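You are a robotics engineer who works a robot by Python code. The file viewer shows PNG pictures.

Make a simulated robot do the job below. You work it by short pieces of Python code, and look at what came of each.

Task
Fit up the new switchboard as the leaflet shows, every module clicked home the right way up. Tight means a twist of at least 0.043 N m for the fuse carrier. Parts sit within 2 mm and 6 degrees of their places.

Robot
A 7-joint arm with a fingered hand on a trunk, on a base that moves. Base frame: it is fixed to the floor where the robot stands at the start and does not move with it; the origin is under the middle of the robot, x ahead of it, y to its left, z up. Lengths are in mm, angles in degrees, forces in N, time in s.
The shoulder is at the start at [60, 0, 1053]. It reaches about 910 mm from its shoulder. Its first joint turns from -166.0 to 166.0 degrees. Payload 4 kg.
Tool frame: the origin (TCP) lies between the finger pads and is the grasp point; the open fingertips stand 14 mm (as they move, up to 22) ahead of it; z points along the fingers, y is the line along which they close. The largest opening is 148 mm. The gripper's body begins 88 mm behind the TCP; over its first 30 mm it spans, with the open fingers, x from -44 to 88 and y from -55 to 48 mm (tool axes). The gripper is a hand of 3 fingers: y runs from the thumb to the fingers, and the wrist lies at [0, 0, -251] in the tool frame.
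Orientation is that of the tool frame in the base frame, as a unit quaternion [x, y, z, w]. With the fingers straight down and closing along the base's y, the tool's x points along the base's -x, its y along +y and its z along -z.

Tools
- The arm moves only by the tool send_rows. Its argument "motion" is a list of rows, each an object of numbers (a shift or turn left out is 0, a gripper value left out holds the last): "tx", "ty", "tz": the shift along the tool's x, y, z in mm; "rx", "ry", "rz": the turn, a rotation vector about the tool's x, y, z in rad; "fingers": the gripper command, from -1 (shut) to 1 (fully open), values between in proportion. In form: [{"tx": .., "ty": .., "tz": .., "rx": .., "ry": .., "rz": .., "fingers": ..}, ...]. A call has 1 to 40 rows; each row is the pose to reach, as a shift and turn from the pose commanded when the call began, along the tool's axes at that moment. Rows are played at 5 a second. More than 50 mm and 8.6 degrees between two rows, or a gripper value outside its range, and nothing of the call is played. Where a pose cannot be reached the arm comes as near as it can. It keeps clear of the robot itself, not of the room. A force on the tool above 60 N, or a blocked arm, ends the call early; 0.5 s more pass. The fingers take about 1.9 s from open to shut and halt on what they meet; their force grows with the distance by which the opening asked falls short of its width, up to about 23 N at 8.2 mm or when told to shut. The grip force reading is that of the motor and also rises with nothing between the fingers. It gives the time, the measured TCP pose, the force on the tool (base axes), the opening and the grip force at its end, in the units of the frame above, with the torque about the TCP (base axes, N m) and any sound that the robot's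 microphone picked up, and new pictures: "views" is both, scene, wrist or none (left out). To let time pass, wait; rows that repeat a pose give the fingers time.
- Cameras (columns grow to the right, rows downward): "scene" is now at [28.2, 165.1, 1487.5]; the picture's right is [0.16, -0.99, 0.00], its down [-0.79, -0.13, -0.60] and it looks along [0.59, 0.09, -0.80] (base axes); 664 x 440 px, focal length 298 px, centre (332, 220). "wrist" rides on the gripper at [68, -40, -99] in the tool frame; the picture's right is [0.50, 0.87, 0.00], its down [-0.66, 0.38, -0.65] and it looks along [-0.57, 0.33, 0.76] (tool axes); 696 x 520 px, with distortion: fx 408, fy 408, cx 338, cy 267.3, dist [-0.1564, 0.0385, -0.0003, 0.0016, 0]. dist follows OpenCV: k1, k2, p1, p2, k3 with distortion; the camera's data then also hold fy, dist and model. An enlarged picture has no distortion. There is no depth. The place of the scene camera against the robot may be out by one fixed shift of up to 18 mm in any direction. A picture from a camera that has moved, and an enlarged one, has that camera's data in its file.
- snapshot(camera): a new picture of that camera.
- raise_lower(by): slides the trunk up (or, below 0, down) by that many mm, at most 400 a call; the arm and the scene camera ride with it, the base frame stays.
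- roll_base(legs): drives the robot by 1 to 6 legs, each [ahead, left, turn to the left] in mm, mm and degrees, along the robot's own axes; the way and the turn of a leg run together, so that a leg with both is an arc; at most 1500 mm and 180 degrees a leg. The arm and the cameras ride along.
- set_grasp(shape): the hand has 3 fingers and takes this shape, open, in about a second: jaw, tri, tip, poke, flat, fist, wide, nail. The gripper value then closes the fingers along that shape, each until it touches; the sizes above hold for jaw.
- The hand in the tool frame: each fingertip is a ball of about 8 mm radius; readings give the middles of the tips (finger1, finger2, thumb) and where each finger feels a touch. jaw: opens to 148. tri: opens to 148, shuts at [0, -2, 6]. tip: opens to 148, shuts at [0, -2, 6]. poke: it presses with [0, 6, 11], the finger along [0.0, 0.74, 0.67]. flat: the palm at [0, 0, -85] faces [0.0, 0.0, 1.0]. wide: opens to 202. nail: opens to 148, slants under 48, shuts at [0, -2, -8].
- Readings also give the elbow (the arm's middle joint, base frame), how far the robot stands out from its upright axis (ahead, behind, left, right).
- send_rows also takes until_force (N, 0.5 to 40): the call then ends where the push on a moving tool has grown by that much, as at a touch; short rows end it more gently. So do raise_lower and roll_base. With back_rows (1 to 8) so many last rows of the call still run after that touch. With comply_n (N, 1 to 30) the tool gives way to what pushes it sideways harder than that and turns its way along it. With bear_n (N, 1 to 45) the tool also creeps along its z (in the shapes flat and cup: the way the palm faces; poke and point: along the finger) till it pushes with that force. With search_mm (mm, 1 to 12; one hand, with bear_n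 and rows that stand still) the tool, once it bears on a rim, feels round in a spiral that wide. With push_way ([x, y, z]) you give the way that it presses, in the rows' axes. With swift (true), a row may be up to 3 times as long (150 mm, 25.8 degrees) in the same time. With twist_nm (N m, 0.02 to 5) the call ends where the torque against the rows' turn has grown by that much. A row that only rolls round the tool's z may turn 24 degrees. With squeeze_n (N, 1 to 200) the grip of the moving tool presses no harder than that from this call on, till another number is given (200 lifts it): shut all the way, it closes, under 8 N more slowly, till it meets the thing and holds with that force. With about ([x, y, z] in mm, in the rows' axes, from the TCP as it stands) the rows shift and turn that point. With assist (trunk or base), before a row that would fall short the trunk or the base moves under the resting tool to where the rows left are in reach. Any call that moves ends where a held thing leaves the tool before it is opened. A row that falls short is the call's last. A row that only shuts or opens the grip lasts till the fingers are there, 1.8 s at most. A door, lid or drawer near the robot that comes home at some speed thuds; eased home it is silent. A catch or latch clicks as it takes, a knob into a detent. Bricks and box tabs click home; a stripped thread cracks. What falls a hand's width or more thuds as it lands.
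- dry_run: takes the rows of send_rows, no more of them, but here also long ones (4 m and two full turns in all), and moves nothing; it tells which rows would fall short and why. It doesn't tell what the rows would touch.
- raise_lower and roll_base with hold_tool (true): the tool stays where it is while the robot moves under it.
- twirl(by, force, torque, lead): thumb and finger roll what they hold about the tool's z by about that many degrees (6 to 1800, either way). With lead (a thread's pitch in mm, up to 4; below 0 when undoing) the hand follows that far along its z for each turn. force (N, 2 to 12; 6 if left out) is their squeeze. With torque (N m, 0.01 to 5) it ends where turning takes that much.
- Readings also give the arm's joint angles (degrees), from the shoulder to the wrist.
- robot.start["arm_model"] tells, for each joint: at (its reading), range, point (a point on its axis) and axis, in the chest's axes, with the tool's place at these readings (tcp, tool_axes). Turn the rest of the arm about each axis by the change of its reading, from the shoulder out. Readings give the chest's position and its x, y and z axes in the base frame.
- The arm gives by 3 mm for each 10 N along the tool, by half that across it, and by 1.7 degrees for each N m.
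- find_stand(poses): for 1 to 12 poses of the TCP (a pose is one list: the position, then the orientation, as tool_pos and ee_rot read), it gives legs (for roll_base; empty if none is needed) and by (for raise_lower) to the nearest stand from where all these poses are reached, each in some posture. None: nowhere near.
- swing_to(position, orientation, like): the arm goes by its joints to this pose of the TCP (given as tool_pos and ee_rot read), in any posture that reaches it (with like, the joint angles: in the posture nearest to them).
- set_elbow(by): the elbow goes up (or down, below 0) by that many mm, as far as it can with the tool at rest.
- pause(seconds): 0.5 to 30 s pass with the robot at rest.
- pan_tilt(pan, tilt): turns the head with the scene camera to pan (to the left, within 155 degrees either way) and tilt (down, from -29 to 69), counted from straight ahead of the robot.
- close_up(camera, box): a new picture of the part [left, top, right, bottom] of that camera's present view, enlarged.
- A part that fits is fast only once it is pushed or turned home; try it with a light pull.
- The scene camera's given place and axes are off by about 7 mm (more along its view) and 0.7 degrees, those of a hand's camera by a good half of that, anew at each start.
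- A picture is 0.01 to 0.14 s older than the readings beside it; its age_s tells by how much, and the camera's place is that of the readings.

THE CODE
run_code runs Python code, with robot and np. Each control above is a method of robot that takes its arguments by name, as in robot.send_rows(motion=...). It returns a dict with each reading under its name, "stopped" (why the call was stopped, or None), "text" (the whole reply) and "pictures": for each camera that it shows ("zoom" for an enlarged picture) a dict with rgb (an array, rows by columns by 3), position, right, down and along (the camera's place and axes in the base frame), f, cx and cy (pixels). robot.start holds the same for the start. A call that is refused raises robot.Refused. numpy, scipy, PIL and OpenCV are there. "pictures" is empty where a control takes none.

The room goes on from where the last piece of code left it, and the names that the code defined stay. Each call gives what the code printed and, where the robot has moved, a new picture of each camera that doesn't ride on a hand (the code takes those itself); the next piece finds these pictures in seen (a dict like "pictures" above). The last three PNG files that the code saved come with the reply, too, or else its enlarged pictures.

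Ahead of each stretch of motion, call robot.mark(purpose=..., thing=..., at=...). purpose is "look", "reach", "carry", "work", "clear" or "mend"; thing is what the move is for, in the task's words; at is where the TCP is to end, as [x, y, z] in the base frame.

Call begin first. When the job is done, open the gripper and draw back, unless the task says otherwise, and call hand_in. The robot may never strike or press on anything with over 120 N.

Request:
begin()

```text
The code runs in /workdir/runs/start0.
t: 0.0
tool_pos: [310.1, -159.0, 1063.8]
ee_rot: [0.0, 1.0, 0.0, 0.0]
contact_force: [-1.1, -0.7, 0.8]
moment: [0.01, -0.02, -0.03]
grip_width: 147.8
finger_force: 0.1
shape: jaw
fingertips: [[70.4, 40.8, 5.8], [-71.3, 41.5, 6.3], [0.6, -82.4, 5.9]]
joint angles: [20.1, -9.7, -10.9, 119.5, -1.9, 70.0, -120.2]
elbow: [38.2, 3.1, 1387.8]
trunk travel left (down, up): [-488.0, 102.0]
robot x, y, heading: [-1.3, 3.8, -0.0]
stands out: [393.0, 285.0, 338.0, 261.0]
chest position: [0.2, 0.3, 1052.4]
chest axes: [[1.0, 0.0, 0.0], [0.0, 1.0, 0.0], [0.0, 0.0, 1.0]]
head pan, tilt: [9.1, 53.4]
at 0 s; pictures: scene
```

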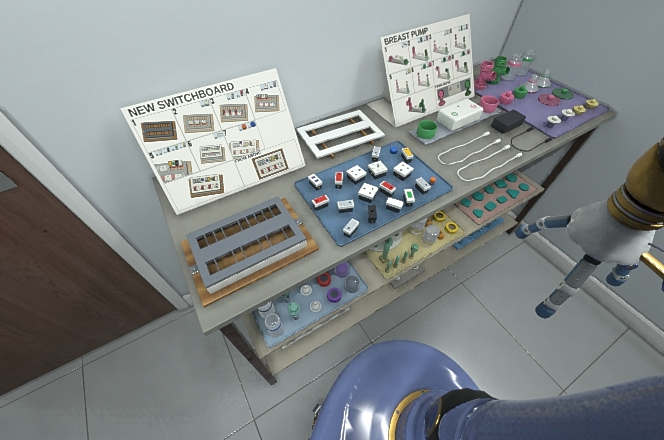

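```python
import json
print({k:(v if k!='pictures' else None) for k,v in robot.start.items()})
from PIL import Image
def save(p,name):
    Image.fromarray(p['rgb']).save(name)
r=robot.close_up(camera='scene',box=[110,60,320,220]); p=r['pictures']; print(p.keys(), {k:v for k,v in p['zoom'].items() if k!='rgb'}, p['zoom']['rgb'].shape); save(p['zoom'],'a.png')
r=robot.close_up(camera='scene',box=[285,125,465,255]); save(r['pictures']['zoom'],'b.png')
r=robot.close_up(camera='scene',box=[170,185,330,315]); save(r['pictures']['zoom'],'c.png')
```

```text
{'stopped': None, 'text': 't: 0.0\ntool_pos: [310.1, -159.0, 1063.8]\nee_rot: [0.0, 1.0, 0.0, 0.0]\ncontact_force: [-1.1, -0.7, 0.8]\nmoment: [0.01, -0.02, -0.03]\ngrip_width: 147.8\nfinger_force: 0.1\nshape: jaw\nfingertips: [[70.4, 40.8, 5.8], [-71.3, 41.5, 6.3], [0.6, -82.4, 5.9]]\njoint angles: [20.1, -9.7, -10.9, 119.5, -1.9, 70.0, -120.2]\nelbow: [38.2, 3.1, 1387.8]\ntrunk travel left (down, up): [-488.0, 102.0]\nrobot x, y, heading: [-1.3, 3.8, -0.0]\nstands out: [393.0, 285.0, 338.0, 261.0]\nchest position: [0.2, 0.3, 1052.4]\nchest axes: [[1.0, 0.0, 0.0], [0.0, 1.0, 0.0], [0.0, 0.0, 1.0]]\nhead pan, tilt: [9.1, 53.4]', 't': 0.0, 'tool_pos': [310.1, -159.0, 1063.8], 'ee_rot': [0.0, 1.0, 0.0, 0.0], 'contact_force': [-1.1, -0.7, 0.8], 'moment': [0.01, -0.02, -0.03], 'grip_width': 147.8, 'finger_force': 0.1, 'shape': 'jaw', 'fingertips': [[70.4, 40.8, 5.8], [-71.3, 41.5, 6.3], [0.6, -82.4, 5.9]], 'joint angles': [20.1, -9.7, -10.9, 119.5, -1.9, 70.0, -120.2], 'elbow': [38.2, 3.1, 1387.8], 'trunk travel left (down, up)': [-488.0, 102.0], 'robot x, y, heading': [-1.3, 3.8, -0.0], 'stands out': [393.0, 285.0, 338.0, 261.0], 'chest position': [0.2, 0.3, 1052.4], 'chest axes': [[1.0, 0.0, 0.0], [0.0, 1.0, 0.0], [0.0, 0.0, 1.0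]], 'head pan, tilt': [9.1, 53.4], 'pictures': None, 'arm_model': {'at': [20.13, -9.66, -10.86, 119.5, -1.94, 70.0, -120.18], 'range': [[-164.0, 164.0], [-84.0, 118.0], [-147.0, 147.0], [2.0, 147.0], [-164.0, 164.0], [-115.0, 115.0], [-172.0, 172.0]], 'point': [[60.0, 0.0, -161.7], [60.0, 0.0, 0.2], [44.1, 5.8, 99.7], [37.8, 0.8, 338.0], [132.0, -55.5, 336.9], [310.6, -159.4, 261.8], [310.6, -159.4, 191.8]], 'axis': [[0.0, 0.0, -1.0], [0.3442, 0.9389, 0.0], [-0.1576, 0.0577, 0.9858], [0.5125, 0.8581, 0.0317], [0.8123, -0.4725, -0.3419], [0.5028, 0.8644, -0.0001], [0.0, -0.0001, -1.0]], 'slides': [False, False, False, False, False, False, False], 'tcp': [310.7, -159.4, 11.1], 'tool_axes': [[-1.0, 0.0001, 0.0], [0.0001, 1.0, -0.0001], [0.0, -0.0001, -1.0]]}}
dict_keys(['zoom']) {'position': array([  28.2,  165.1, 1487.5]), 'right': array([ 0.1576, -0.9875,  0.    ]), 'down': array([-0.7925, -0.1265, -0.5966]), 'along': array([ 0.5891,  0.094 , -0.8025]), 'f': 819.5, 'cx': 653.8, 'cy': 440.0, 'age_s': 0.04} (440, 664, 3)
at 0 s; pictures: a.png, b.png, c.png
```

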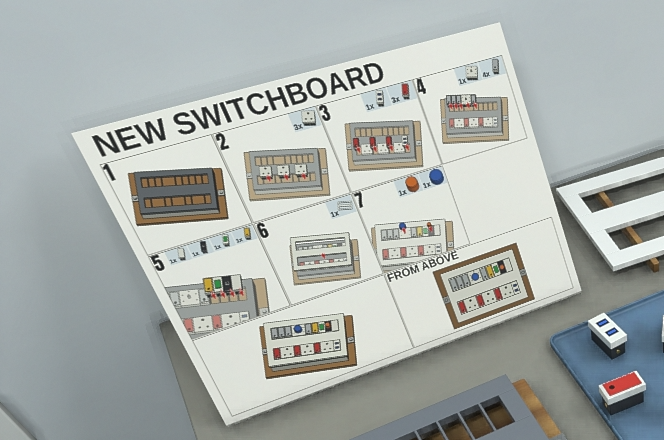

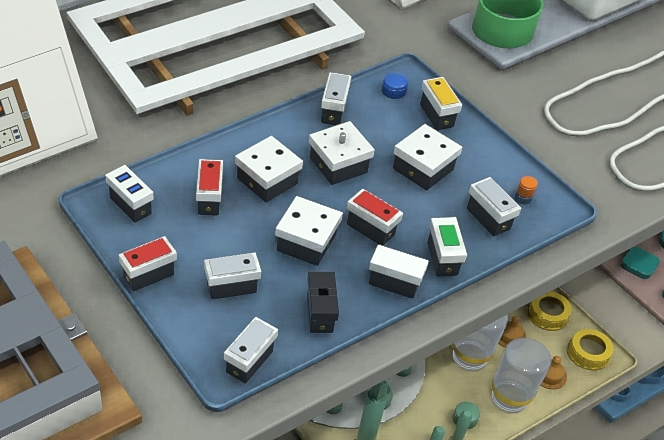

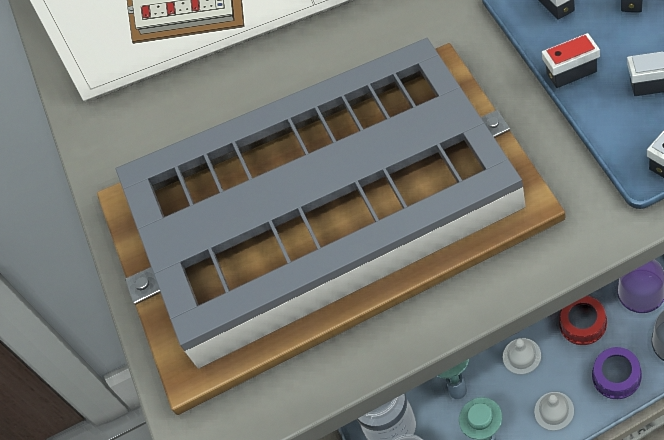

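```python
def zoom(box,name=None,cam='scene',up=1):
    r=robot.close_up(camera=cam,box=box); p=r['pictures']['zoom']
    if name:
        im=Image.fromarray(p['rgb'])
        if up!=1: im=im.resize((int(im.width*up),int(im.height*up)),Image.LANCZOS)
        im.save(name)
    return p
p=zoom([130,95,220,155],'a.png',up=1.6)
p=zoom([205,72,295,132],'b.png',up=1.6)
p=zoom([145,130,235,190],'c.png',up=1.6)
print(p['f'])
```

```text
2185.2
at 0 s; pictures: a.png, b.png, c.png
```

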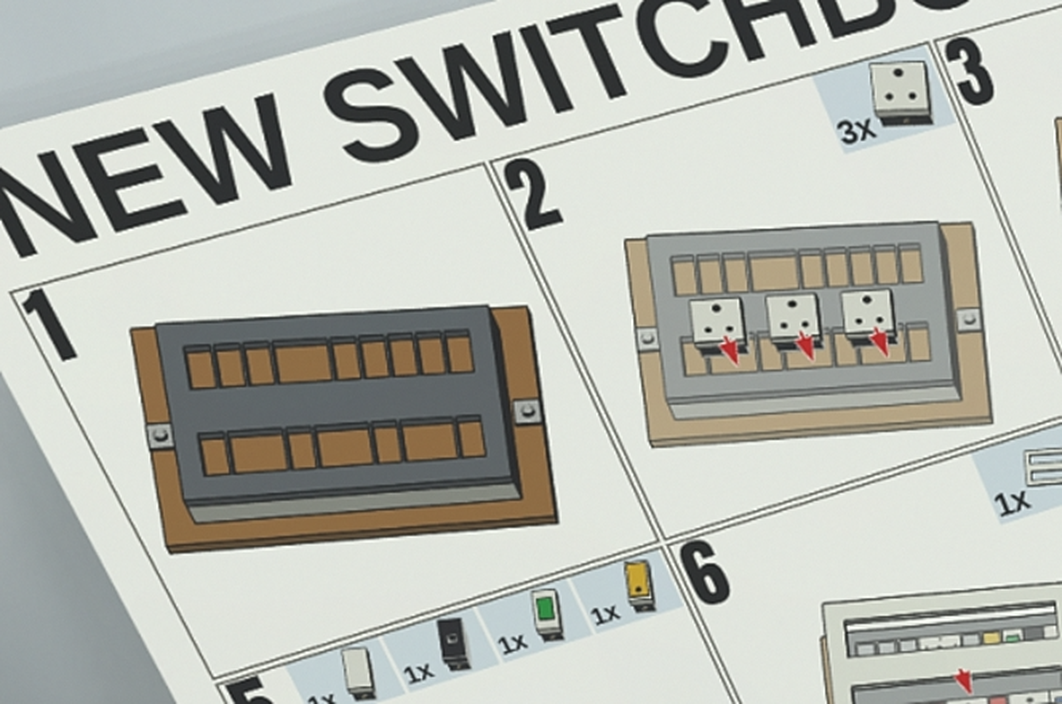

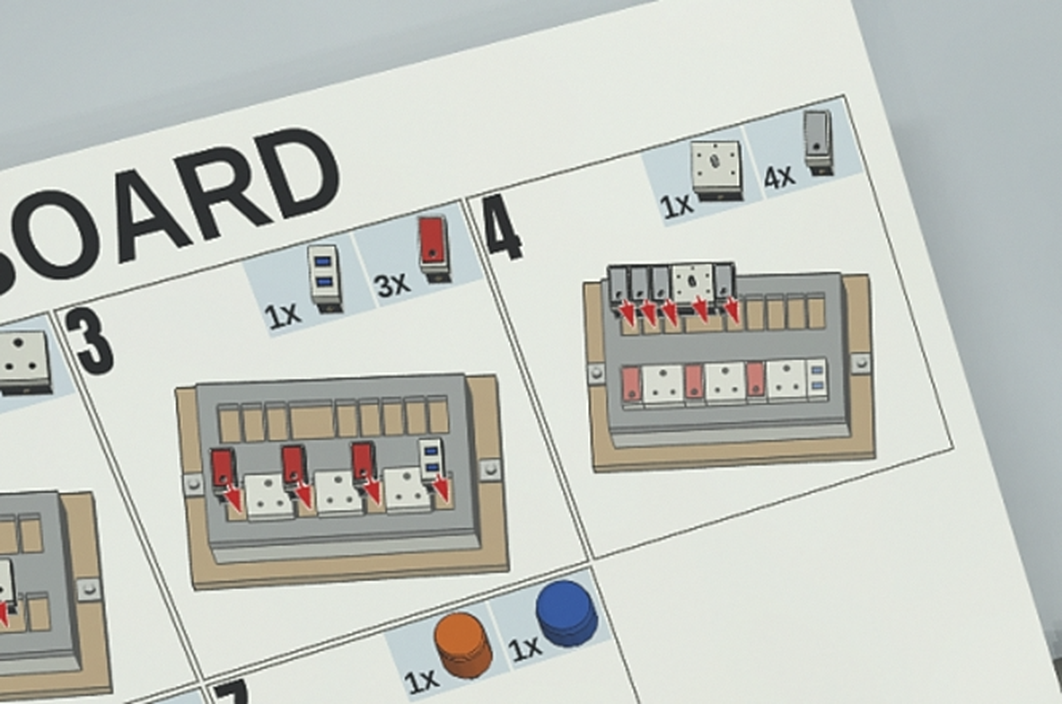

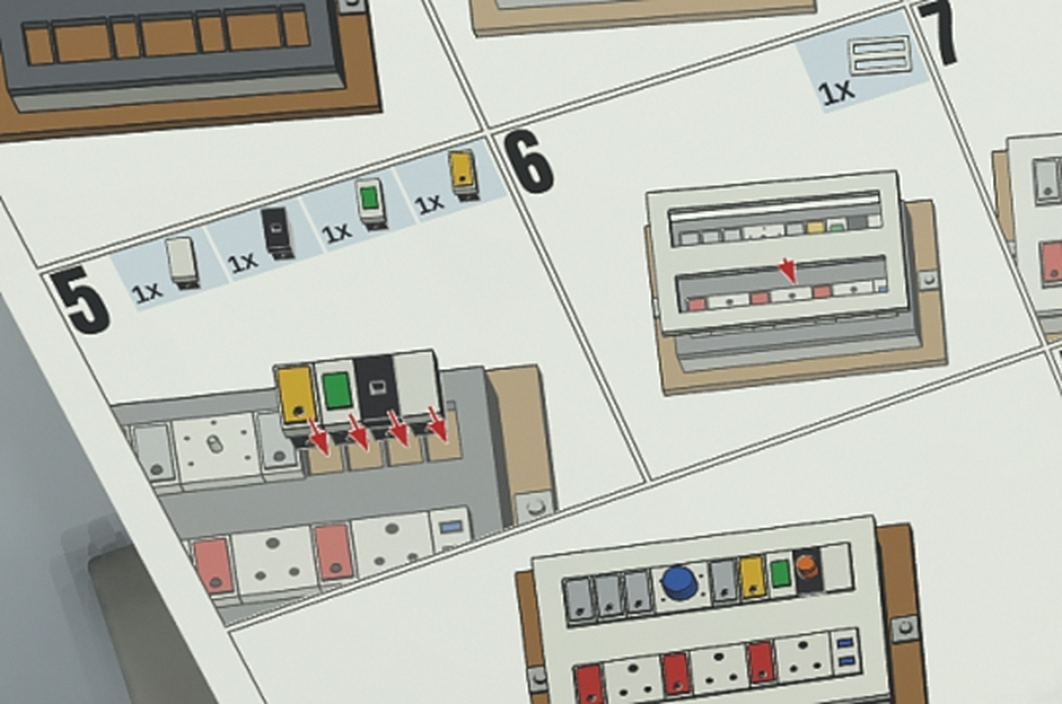

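```python
p=zoom([210,115,280,162],'a.png',up=1.6)
p=zoom([235,140,305,187],'b.png',up=1.6)
p=zoom([170,162,240,209],'c.png',up=1.6)
print(p['f'])
```

```text
2789.6
at 0 s; pictures: a.png, b.png, c.png
```

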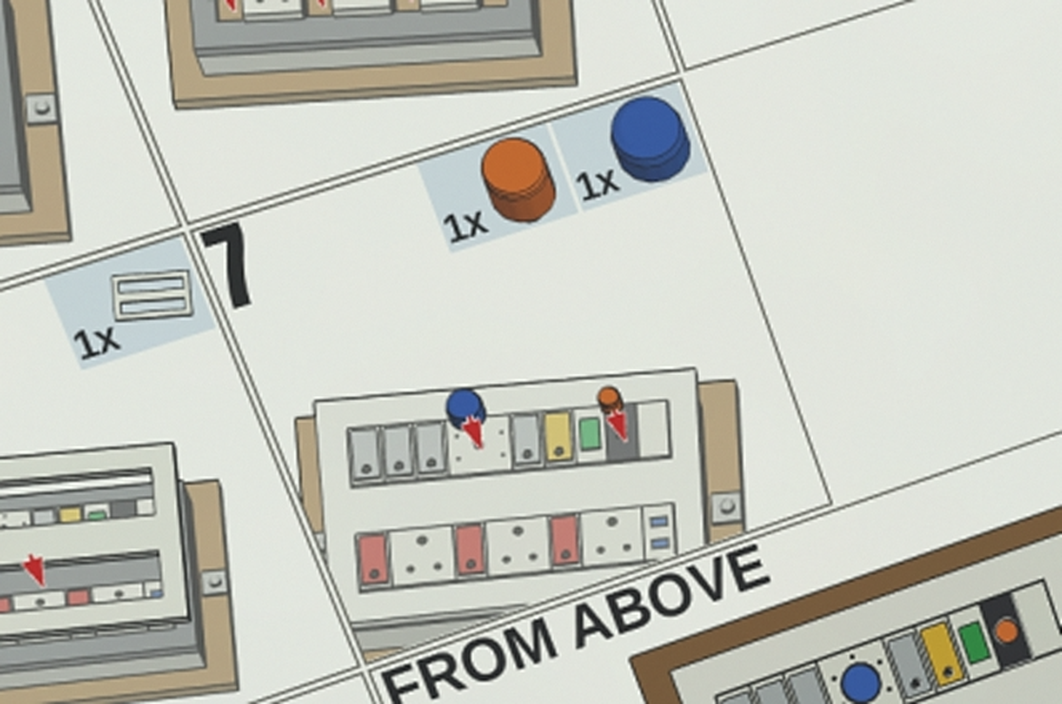

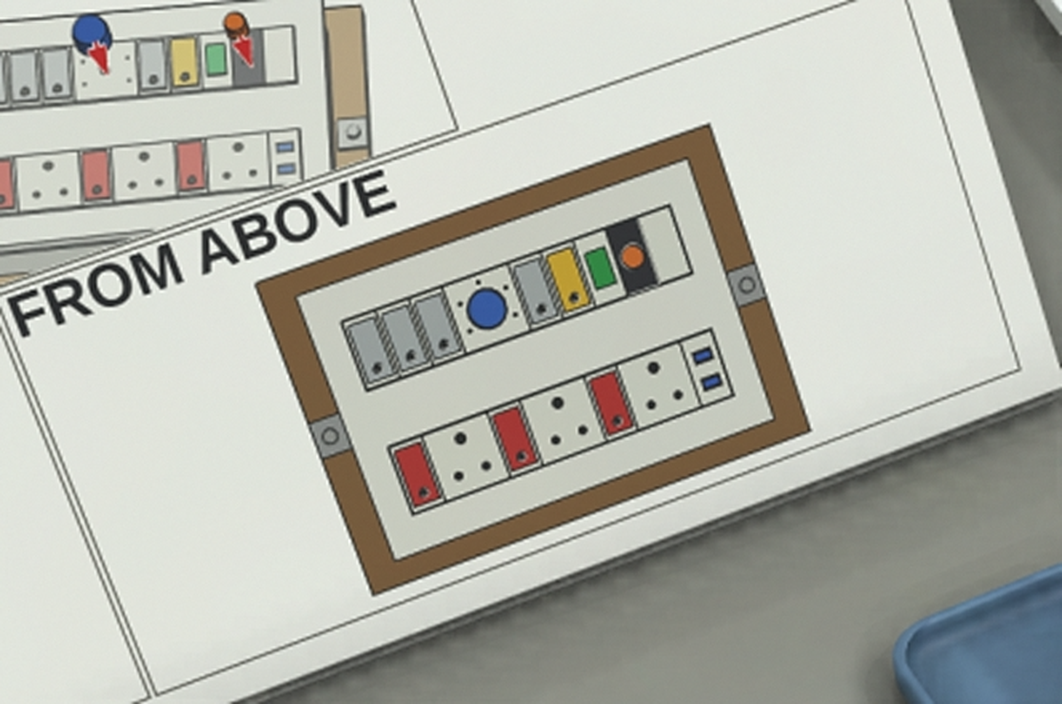

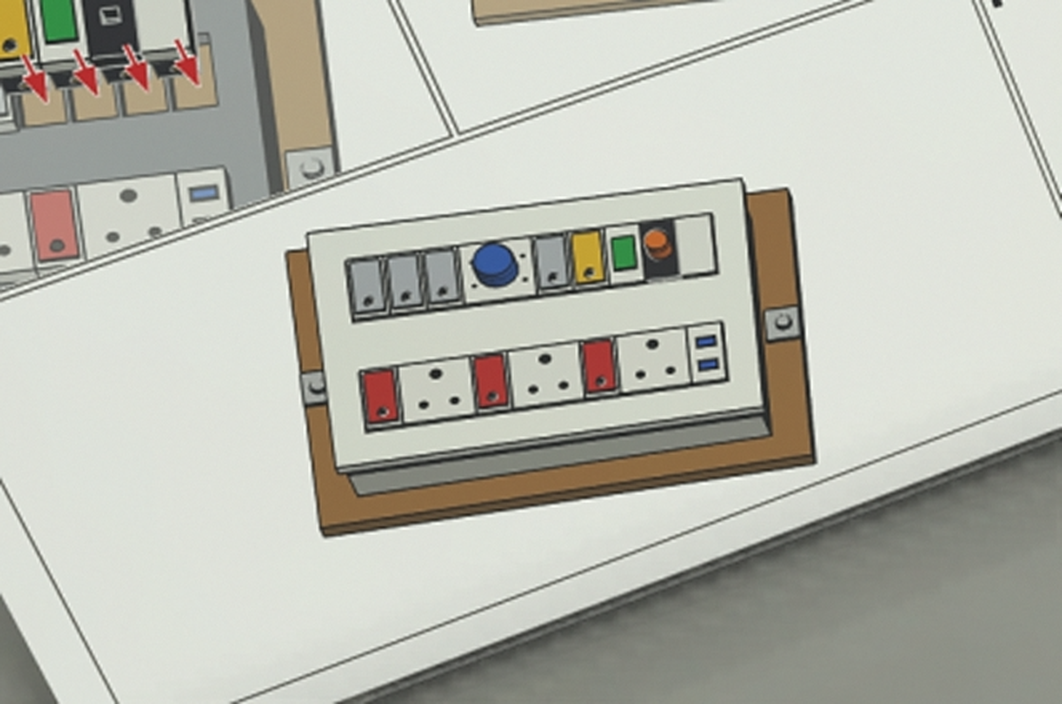

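```python
p=zoom([152,138,188,162],'a.png',up=1.5)
p=zoom([220,82,256,106],'b.png',up=1.5)
p=zoom([250,74,286,98],'c.png',up=1.5)
print(p['f'])
```

```text
4767.7
at 0 s; pictures: a.png, b.png, c.png
```

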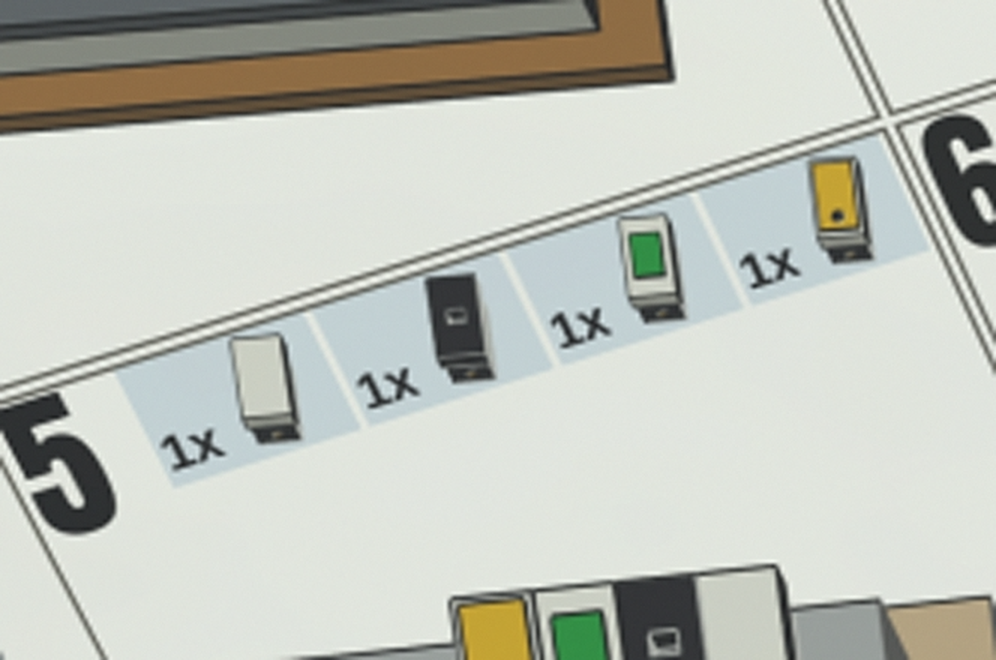

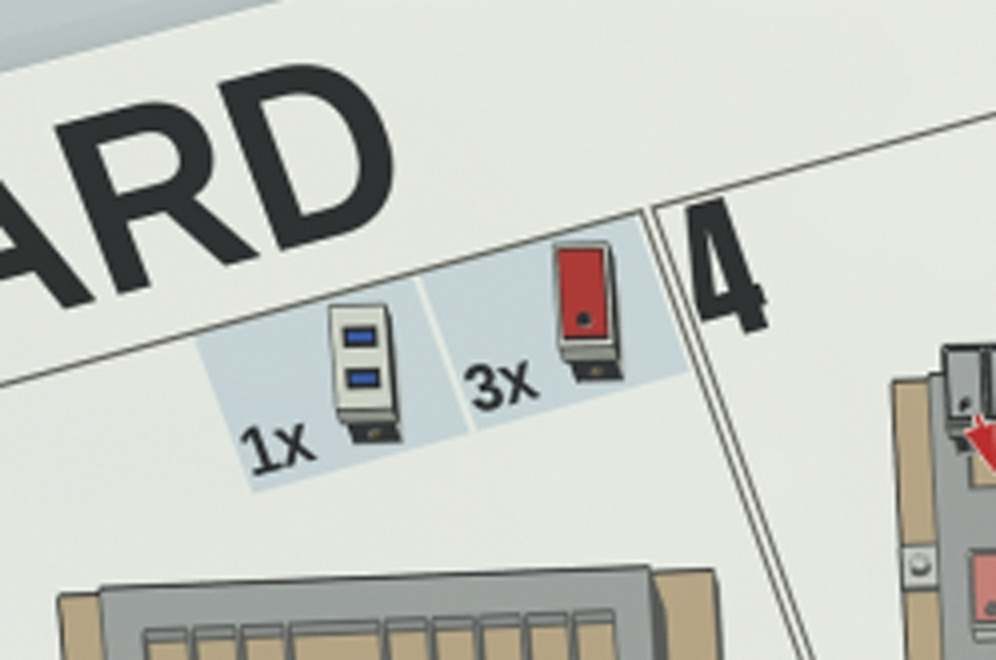

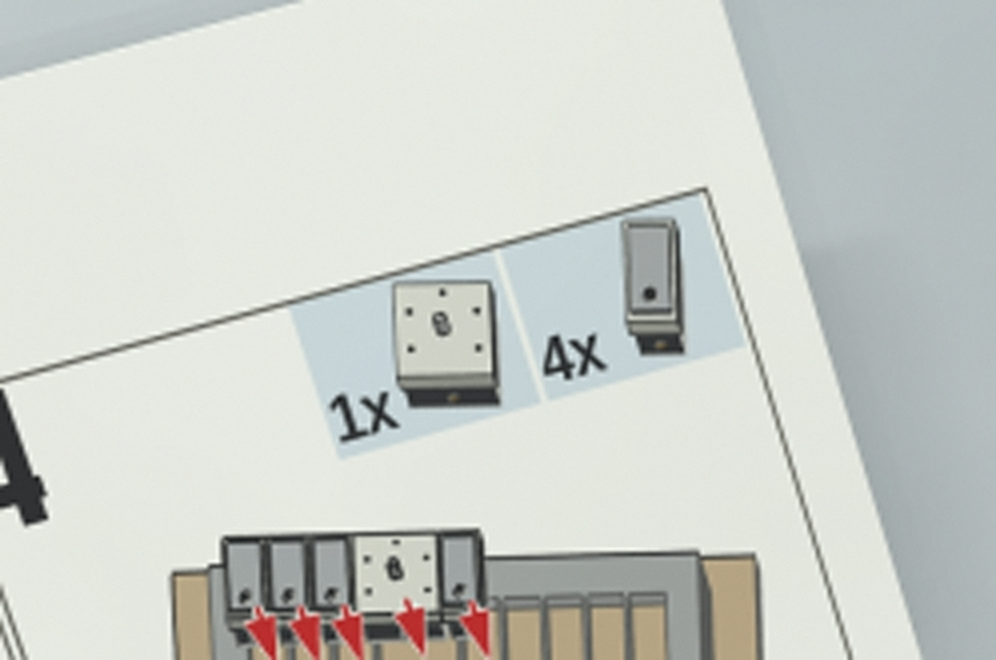

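```python
p=zoom([300,160,380,213],'a.png',up=1.6)
p=zoom([360,138,440,191],'b.png',up=1.6)
p=zoom([335,180,425,240],'c.png',up=1.6)
print(p['f'])
```

```text
2185.2
at 0 s; pictures: a.png, b.png, c.png
```

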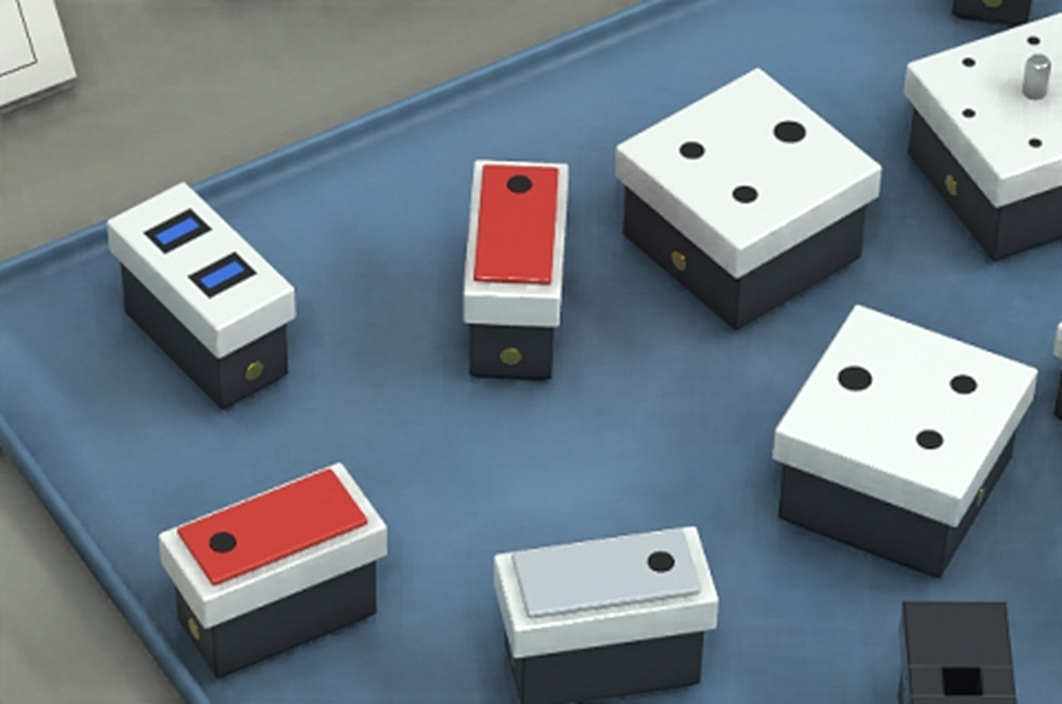

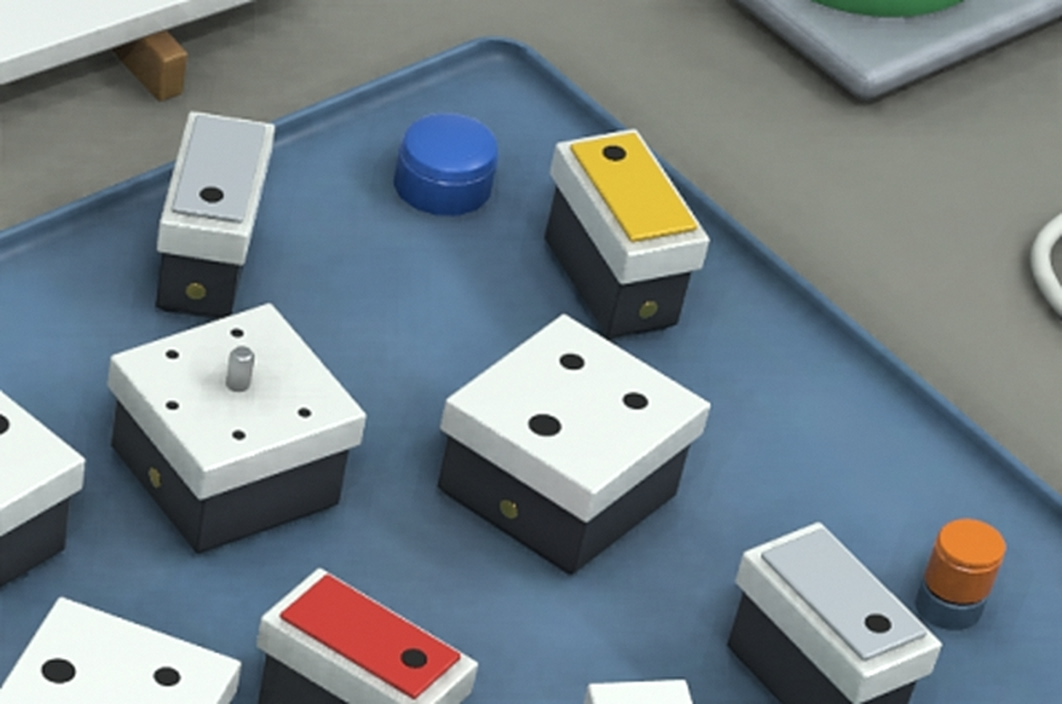

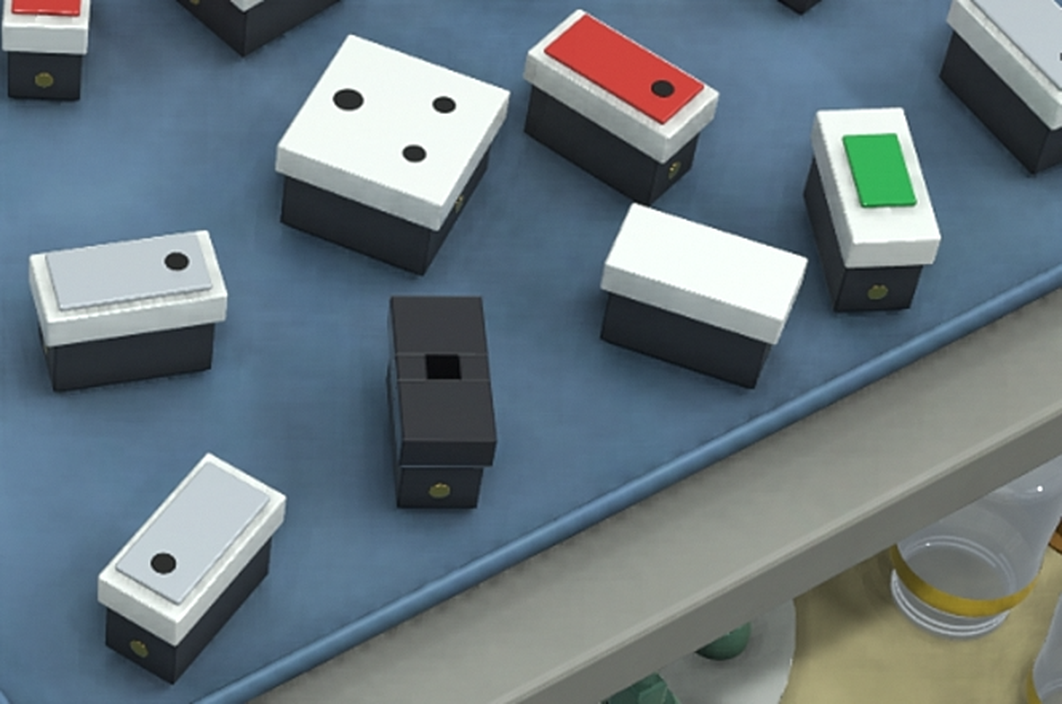

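```python
r=robot.snapshot(camera='wrist'); w0=r['pictures']['wrist']; print({k:v for k,v in w0.items() if k!='rgb'}); save(w0,'a.png')
p=zoom([290,100,395,170],'b.png',up=1.6)
p=zoom([420,170,444,190],'c.png',up=1)
```

```text
{'position': array([ 243. , -198.6, 1162.2]), 'right': array([-5.00e-01,  8.66e-01,  8.00e-04]), 'down': array([0.6555, 0.3779, 0.6538]), 'along': array([ 0.5659,  0.3275, -0.7567]), 'f': 408.0, 'cx': 338.0, 'cy': 267.3, 'fy': 408.0, 'dist': array([-0.1564,  0.0385, -0.0003,  0.0016,  0.    ]), 'model': 'radial', 'age_s': 0.042}
at 0 s; pictures: a.png, b.png, c.png
```

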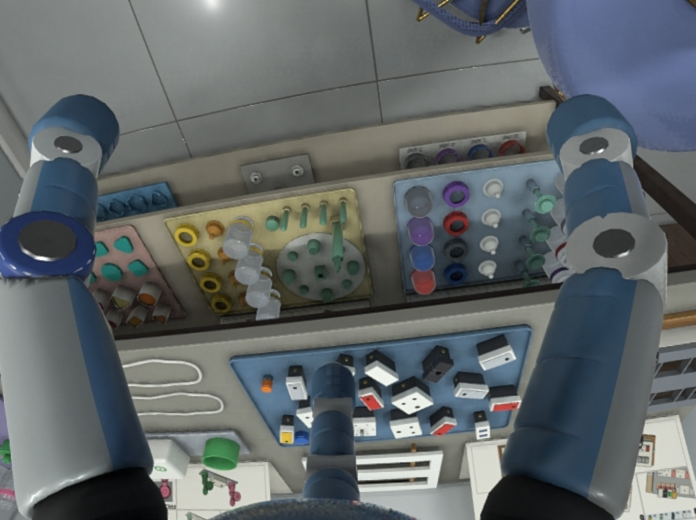

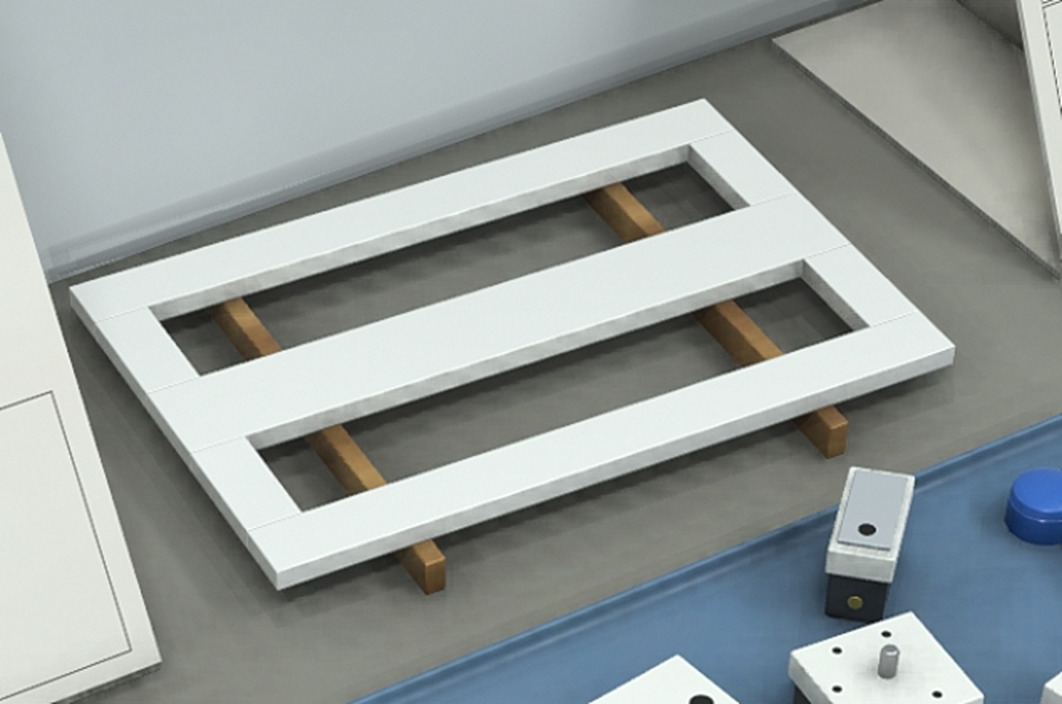

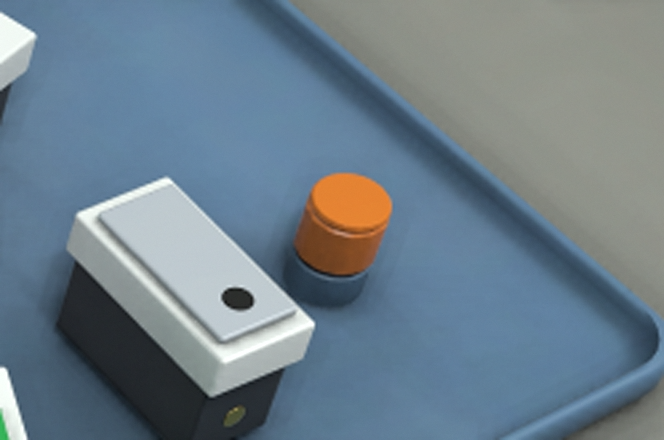

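```python
wa=zoom([340,320,540,470],'a.png',cam='wrist',up=1.5); print({k:v for k,v in wa.items() if k!='rgb'}, wa['rgb'].shape)
wb=zoom([220,340,380,460],'b.png',cam='wrist',up=1.5); print({k:v for k,v in wb.items() if k!='rgb'})
```

```text
{'position': array([ 243. , -198.6, 1162.2]), 'right': array([-5.00e-01,  8.66e-01,  8.00e-04]), 'down': array([0.6555, 0.3779, 0.6538]), 'along': array([ 0.5659,  0.3275, -0.7567]), 'f': 1267.6, 'cx': 6.1, 'cy': -164.4, 'age_s': 0.042} (517, 696, 3)
{'position': array([ 243. , -198.6, 1162.2]), 'right': array([-5.00e-01,  8.66e-01,  8.00e-04]), 'down': array([0.6555, 0.3779, 0.6538]), 'along': array([ 0.5659,  0.3275, -0.7567]), 'f': 1626.8, 'cx': 509.4, 'cy': -291.8, 'age_s': 0.042}
at 0 s; pictures: a.png, b.png
```

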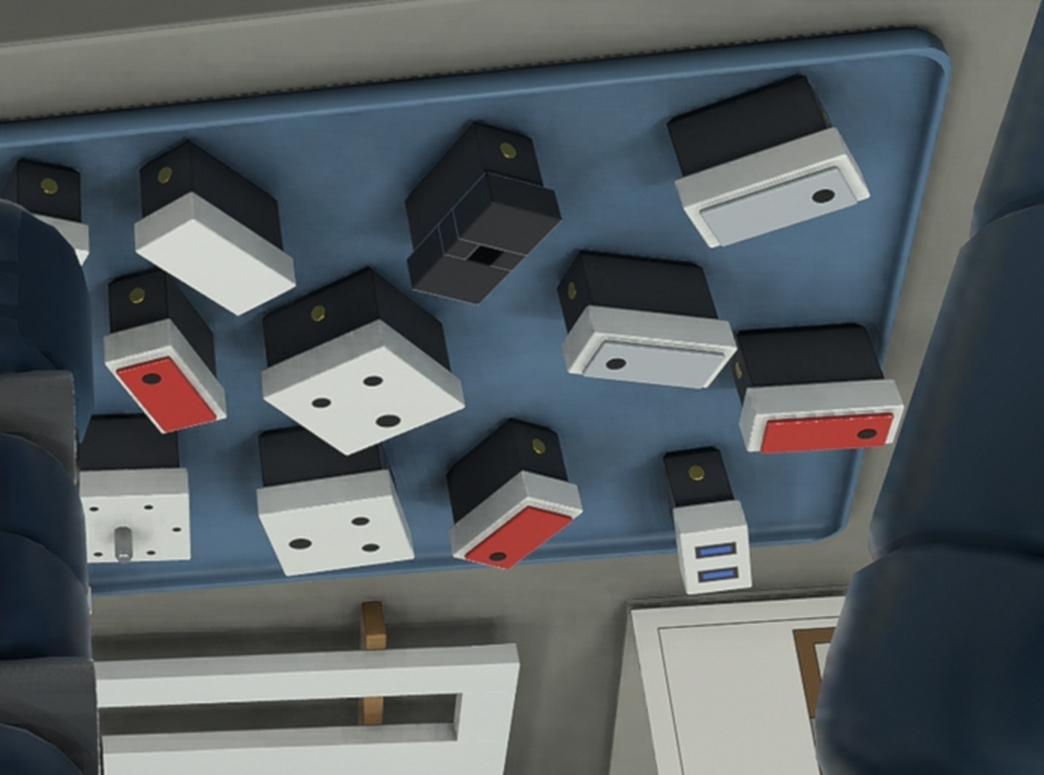

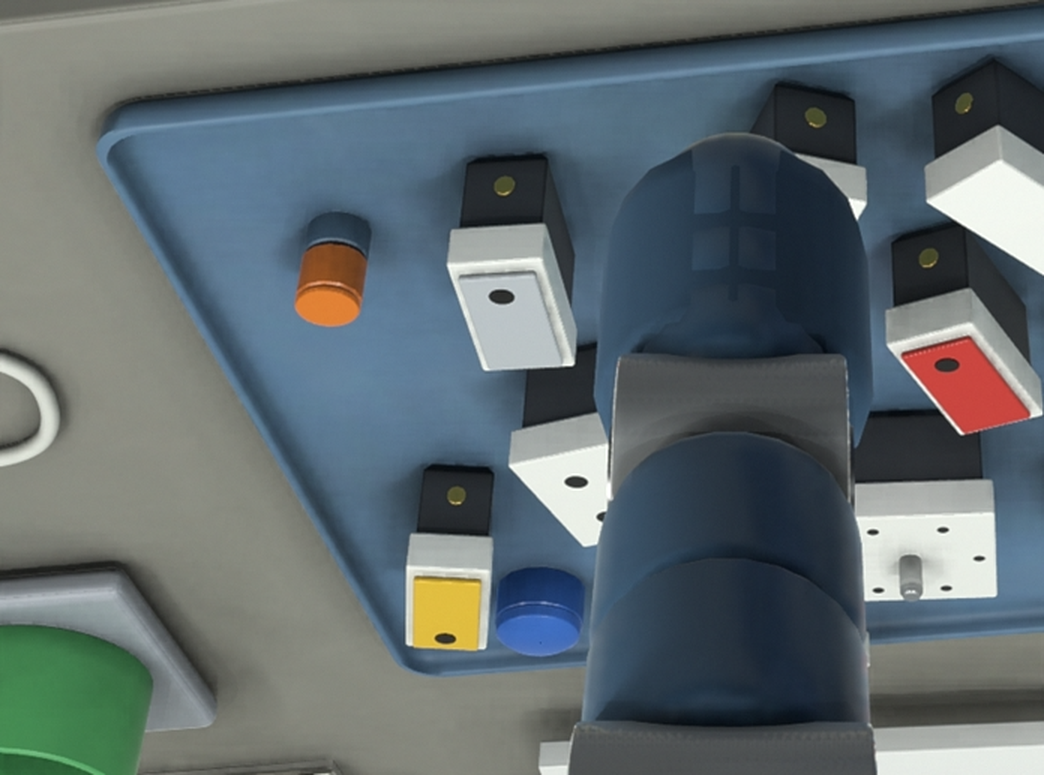

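```python
import cv2
from scipy.spatial.transform import Rotation as Rot
from scipy.optimize import least_squares
np.set_printoptions(precision=2,suppress=True,linewidth=150)
def ray(p,u,v):
    x=(u-p['cx'])/p['f']; y=(v-p['cy'])/p.get('fy',p['f'])
    if 'dist' in p and p['dist'] is not None:
        K=np.array([[p['f'],0,p['cx']],[0,p.get('fy',p['f']),p['cy']],[0,0,1.]])
        x,y=cv2.undistortPoints(np.array([[[u,v]]],float),K,np.array(p['dist'],float))[0,0]
    d=x*np.array(p['right'])+y*np.array(p['down'])+np.array(p['along'])
    return np.array(p['position'],float), d/np.linalg.norm(d)
def onz(p,u,v,z):
    o,d=ray(p,u,v); return o+d*(z-o[2])/d[2]
def tri(*rays):
    A=np.zeros((3,3));b=np.zeros(3)
    for o,d in rays:
        M=np.eye(3)-np.outer(d,d);A+=M;b+=M@o
    X=np.linalg.solve(A,b)
    return X,[float(np.linalg.norm(np.cross(X-o,d))) for o,d in rays]
def proj(p,X):
    X=np.atleast_2d(np.array(X,float))-p['position']
    c=np.stack([X@p['right'],X@p['down'],X@p['along']],1)
    x=c[:,0]/c[:,2];y=c[:,1]/c[:,2]
    if 'dist' in p and p['dist'] is not None:
        k1,k2,p1,p2,k3=p['dist'];r2=x*x+y*y;s=1+k1*r2+k2*r2**2+k3*r2**3
        x,y=x*s+2*p1*x*y+p2*(r2+2*x*x), y*s+p1*(r2+2*y*y)+2*p2*x*y
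    return np.stack([x*p['f']+p['cx'],y*p.get('fy',p['f'])+p['cy']],1)
sa=zoom([300,160,380,213]); sb=zoom([360,138,440,191]); sc=zoom([335,180,425,240])
def U(u,s): return (u+0.5)/s-0.5
pairs=[(sa,(222,542),wa,(867,433)),(sa,(661,561),wa,(616,363)),(sa,(519,184),wa,(498,556)),(sa,(855,378),wa,(388,421)),(sa,(963,384),wa,(321,402)),(sa,(930,439),wa,(373,381)),(sa,(789,131),wa,(300,544)),
(sc,(163,563),wa,(823,196)),(sc,(662,89),wa,(151,379)),(sb,(877,623),wb,(502,296)),(sb,(614,153),wb,(445,638))]
for a,ua,b,ub in pairs:
    X,e=tri(ray(a,U(ua[0],1.6),U(ua[1],1.6)),ray(b,U(ub[0],1.5),U(ub[1],1.5))); print(X,np.round(e,1))
```

```text
[563.61 291.07 856.67] [10.5 10.5]
[571.9  198.85 857.28] [10.1 10.1]
[677.82 243.44 857.42] [10.6 10.6]
[631.15 162.9  856.17] [10.2 10.2]
[632.92 139.47 856.08] [10. 10.]
[615.63 145.41 856.36] [10. 10.]
[705.47 184.46 856.25] [10.5 10.5]
[484.88 191.95 856.84] [10.1 10.1]
[643.56  86.55 859.02] [9.9 9.9]
[666.49 -12.87 861.35] [9. 9.]
[815.57  44.3  860.73] [9.7 9.7]
at 0 s; pictures: 022_zoom.png, 023_zoom.png, 024_zoom.png
```

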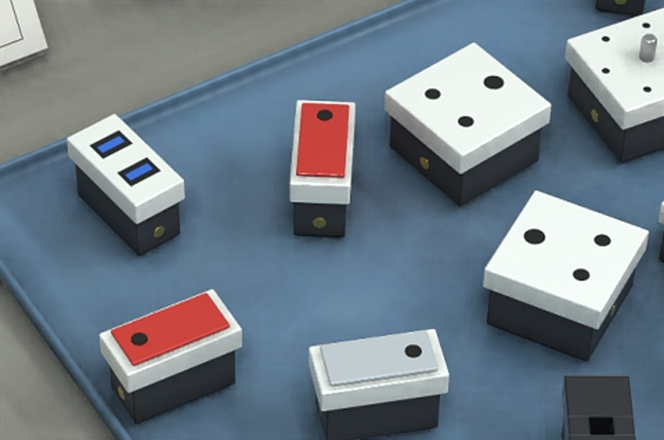

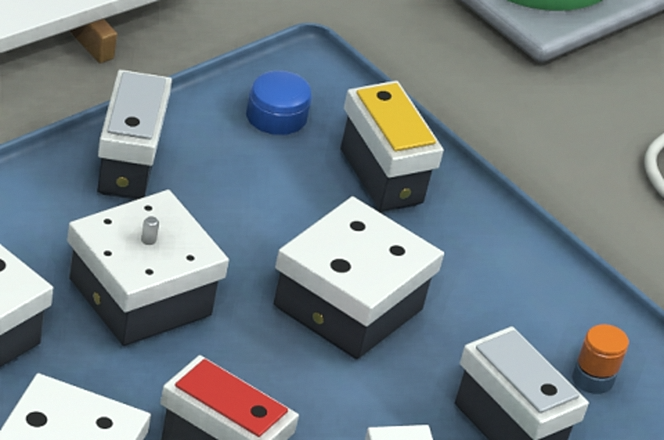

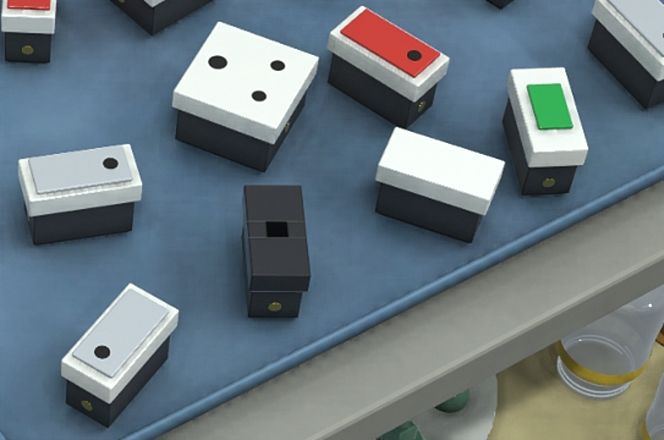

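```python
s0=robot.snapshot(camera='scene')['pictures']['scene']
sd=zoom([170,185,330,315],'a.png',up=1.6)
se=zoom([290,100,395,170])
for n,(u,v) in dict(tableFL=(203,333),tableFR=(617,113),tableBL=(153,178)).items(): print(n,onz(s0,u,v,820))
for n,(u,v) in dict(BL=(116,168),BR=(429,38),FR=(523,179),FL=(181,344)).items(): print('frame',n,onz(sd,u,v,865))
for n,(u,v) in dict(BL=(70,287),BR=(704,98),FR=(955,348),FL=(277,574)).items(): print('cover',n,onz(se,U(u,1.6),U(v,1.6),845))
for n,(u,v) in dict(a=(108,220),b=(185,182),c=(295,287),d=(218,330)).items(): print('usb',n,onz(sa,U(u,1.6),U(v,1.6),857))
for n,(u,v) in dict(a=(616,150),b=(758,68),c=(881,168),d=(738,252)).items(): print('sock',n,onz(sa,U(u,1.6),U(v,1.6),857))
for n,(u,v) in dict(a=(122,107),b=(275,68),c=(305,165),d=(177,214)).items(): print('leaf',n,onz(s0,u,v,820))
```

```text
tableFL [171.19 472.34 820.  ]
tableFR [1190.52 -748.3   820.  ]
tableBL [591.37 820.13 820.  ]
frame BL [382.26 592.41 865.  ]
frame BR [542.89 396.67 865.  ]
frame FR [420.32 292.16 865.  ]
frame FL [257.65 487.86 865.  ]
cover BL [872.39 424.58 845.  ]
cover BR [1019.03  219.42  845.  ]
cover FR [887.1  120.25 845.  ]
cover FL [739.34 326.37 845.  ]
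usb a [638.08 333.96 857.  ]
usb b [652.48 319.34 857.  ]
usb c [624.4 289.2 857. ]
usb d [609.06 303.47 857.  ]
sock a [677.84 225.11 857.  ]
sock b [709.54 196.31 857.  ]
sock c [681.54 165.45 857.  ]
sock d [650.34 194.33 857.  ]
leaf a [ 930.  1135.6  820. ]
leaf b [1318.71  630.57  820.  ]
leaf c [723.37 364.48 820.  ]
leaf d [469.9  680.34 820.  ]
at 0 s; pictures: a.png
```

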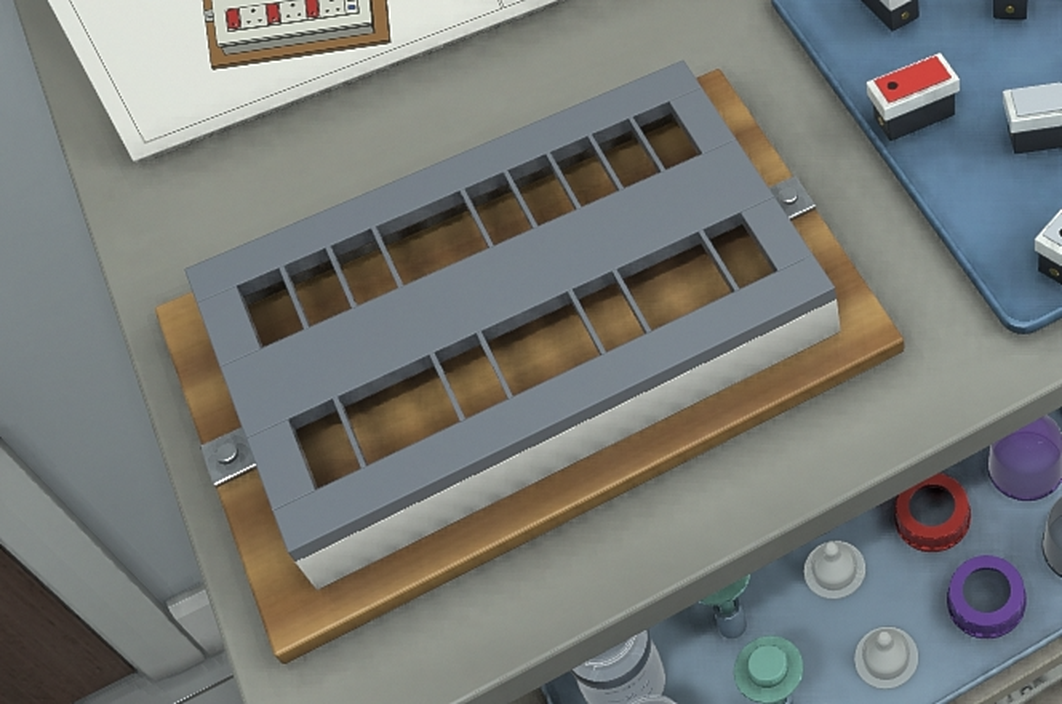

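```python
a=np.radians(39.8); TX=np.array([np.cos(a),np.sin(a),0]); TY=np.array([-np.sin(a),np.cos(a),0])
def T(P): return np.array([P@TX,P@TY,P[2]])
def Ti(x,y,z): return x*TX+y*TY+np.array([0,0,z])
for n,(u,v,z) in dict(leg=(273,383,0),legR=(509,233,0),tFL=(203,333,820),tFR=(617,113,820),mat1=(340,247,825),mat2=(453,186,825),mat3=(398,141,825),mat4=(294,184,825),base=(440,352,300),base2=(400,341,300),base3=(340,380,300),base4=(478,388,300)).items(): print(n,T(onz(s0,u,v,z)),onz(s0,u,v,z))
def Rdown(th):
    t=np.radians(th); return np.array([[-np.sin(t),np.cos(t),0],[np.cos(t),np.sin(t),0],[0,0,-1.]]).T
def quat(R): return Rot.from_matrix(R).as_quat().tolist()
poses=[list(Ti(640,190,870))+quat(Rdown(40)),list(Ti(540,190,870))+quat(Rdown(40)),list(Ti(660,-490,850))+quat(Rdown(40)),list(Ti(500,-490,850))+quat(Rdown(40)),list(Ti(490,-160,850))+quat(Rdown(40))]
print(robot.find_stand(poses=poses))
print(robot.find_stand(poses=poses+[list(Ti(850,-355,845))+quat(Rdown(40))]))
p=zoom([190,200,560,440],'a.png',up=1.6)
```

```text
leg [439.14 226.9    0.  ] [192.15 455.42   0.  ]
legR [  448.97 -1323.05     0.  ] [1191.84 -729.08    0.  ]
tFL [433.87 253.31 820.  ] [171.19 472.34 820.  ]
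tFR [  435.66 -1336.97   820.  ] [1190.52 -748.3   820.  ]
mat1 [ 464.99 -116.12  825.  ] [431.57 208.44 825.  ]
mat2 [ 473.72 -523.26  825.  ] [698.89 -98.78 825.  ]
mat3 [ 726.23 -512.19  825.  ] [885.8   71.36 825.  ]
mat4 [ 727.12 -113.25  825.  ] [631.12 378.43 825.  ]
base [ 151.83 -375.14  300.  ] [ 356.78 -191.03  300.  ]
base2 [ 259.26 -271.41  300.  ] [372.92 -42.56 300.  ]
base3 [263.42  -5.17 300.  ] [205.69 164.65 300.  ]
base4 [  -4.56 -407.15  300.  ] [ 257.12 -315.73  300.  ]
{'stopped': None, 'text': 'legs: [[225.0, 0.0, 0.0]]\nby: 100.0', 'legs': [[225.0, 0.0, 0.0]], 'by': 100.0, 'pictures': {}}
{'stopped': None, 'text': 'legs: [[300.0, -75.0, 0.0], [0.0, 0.0, 30.0]]\nby: 0.0', 'legs': [[300.0, -75.0, 0.0], [0.0, 0.0, 30.0]], 'by': 0.0, 'pictures': {}}
at 0 s; pictures: scene, a.png
```

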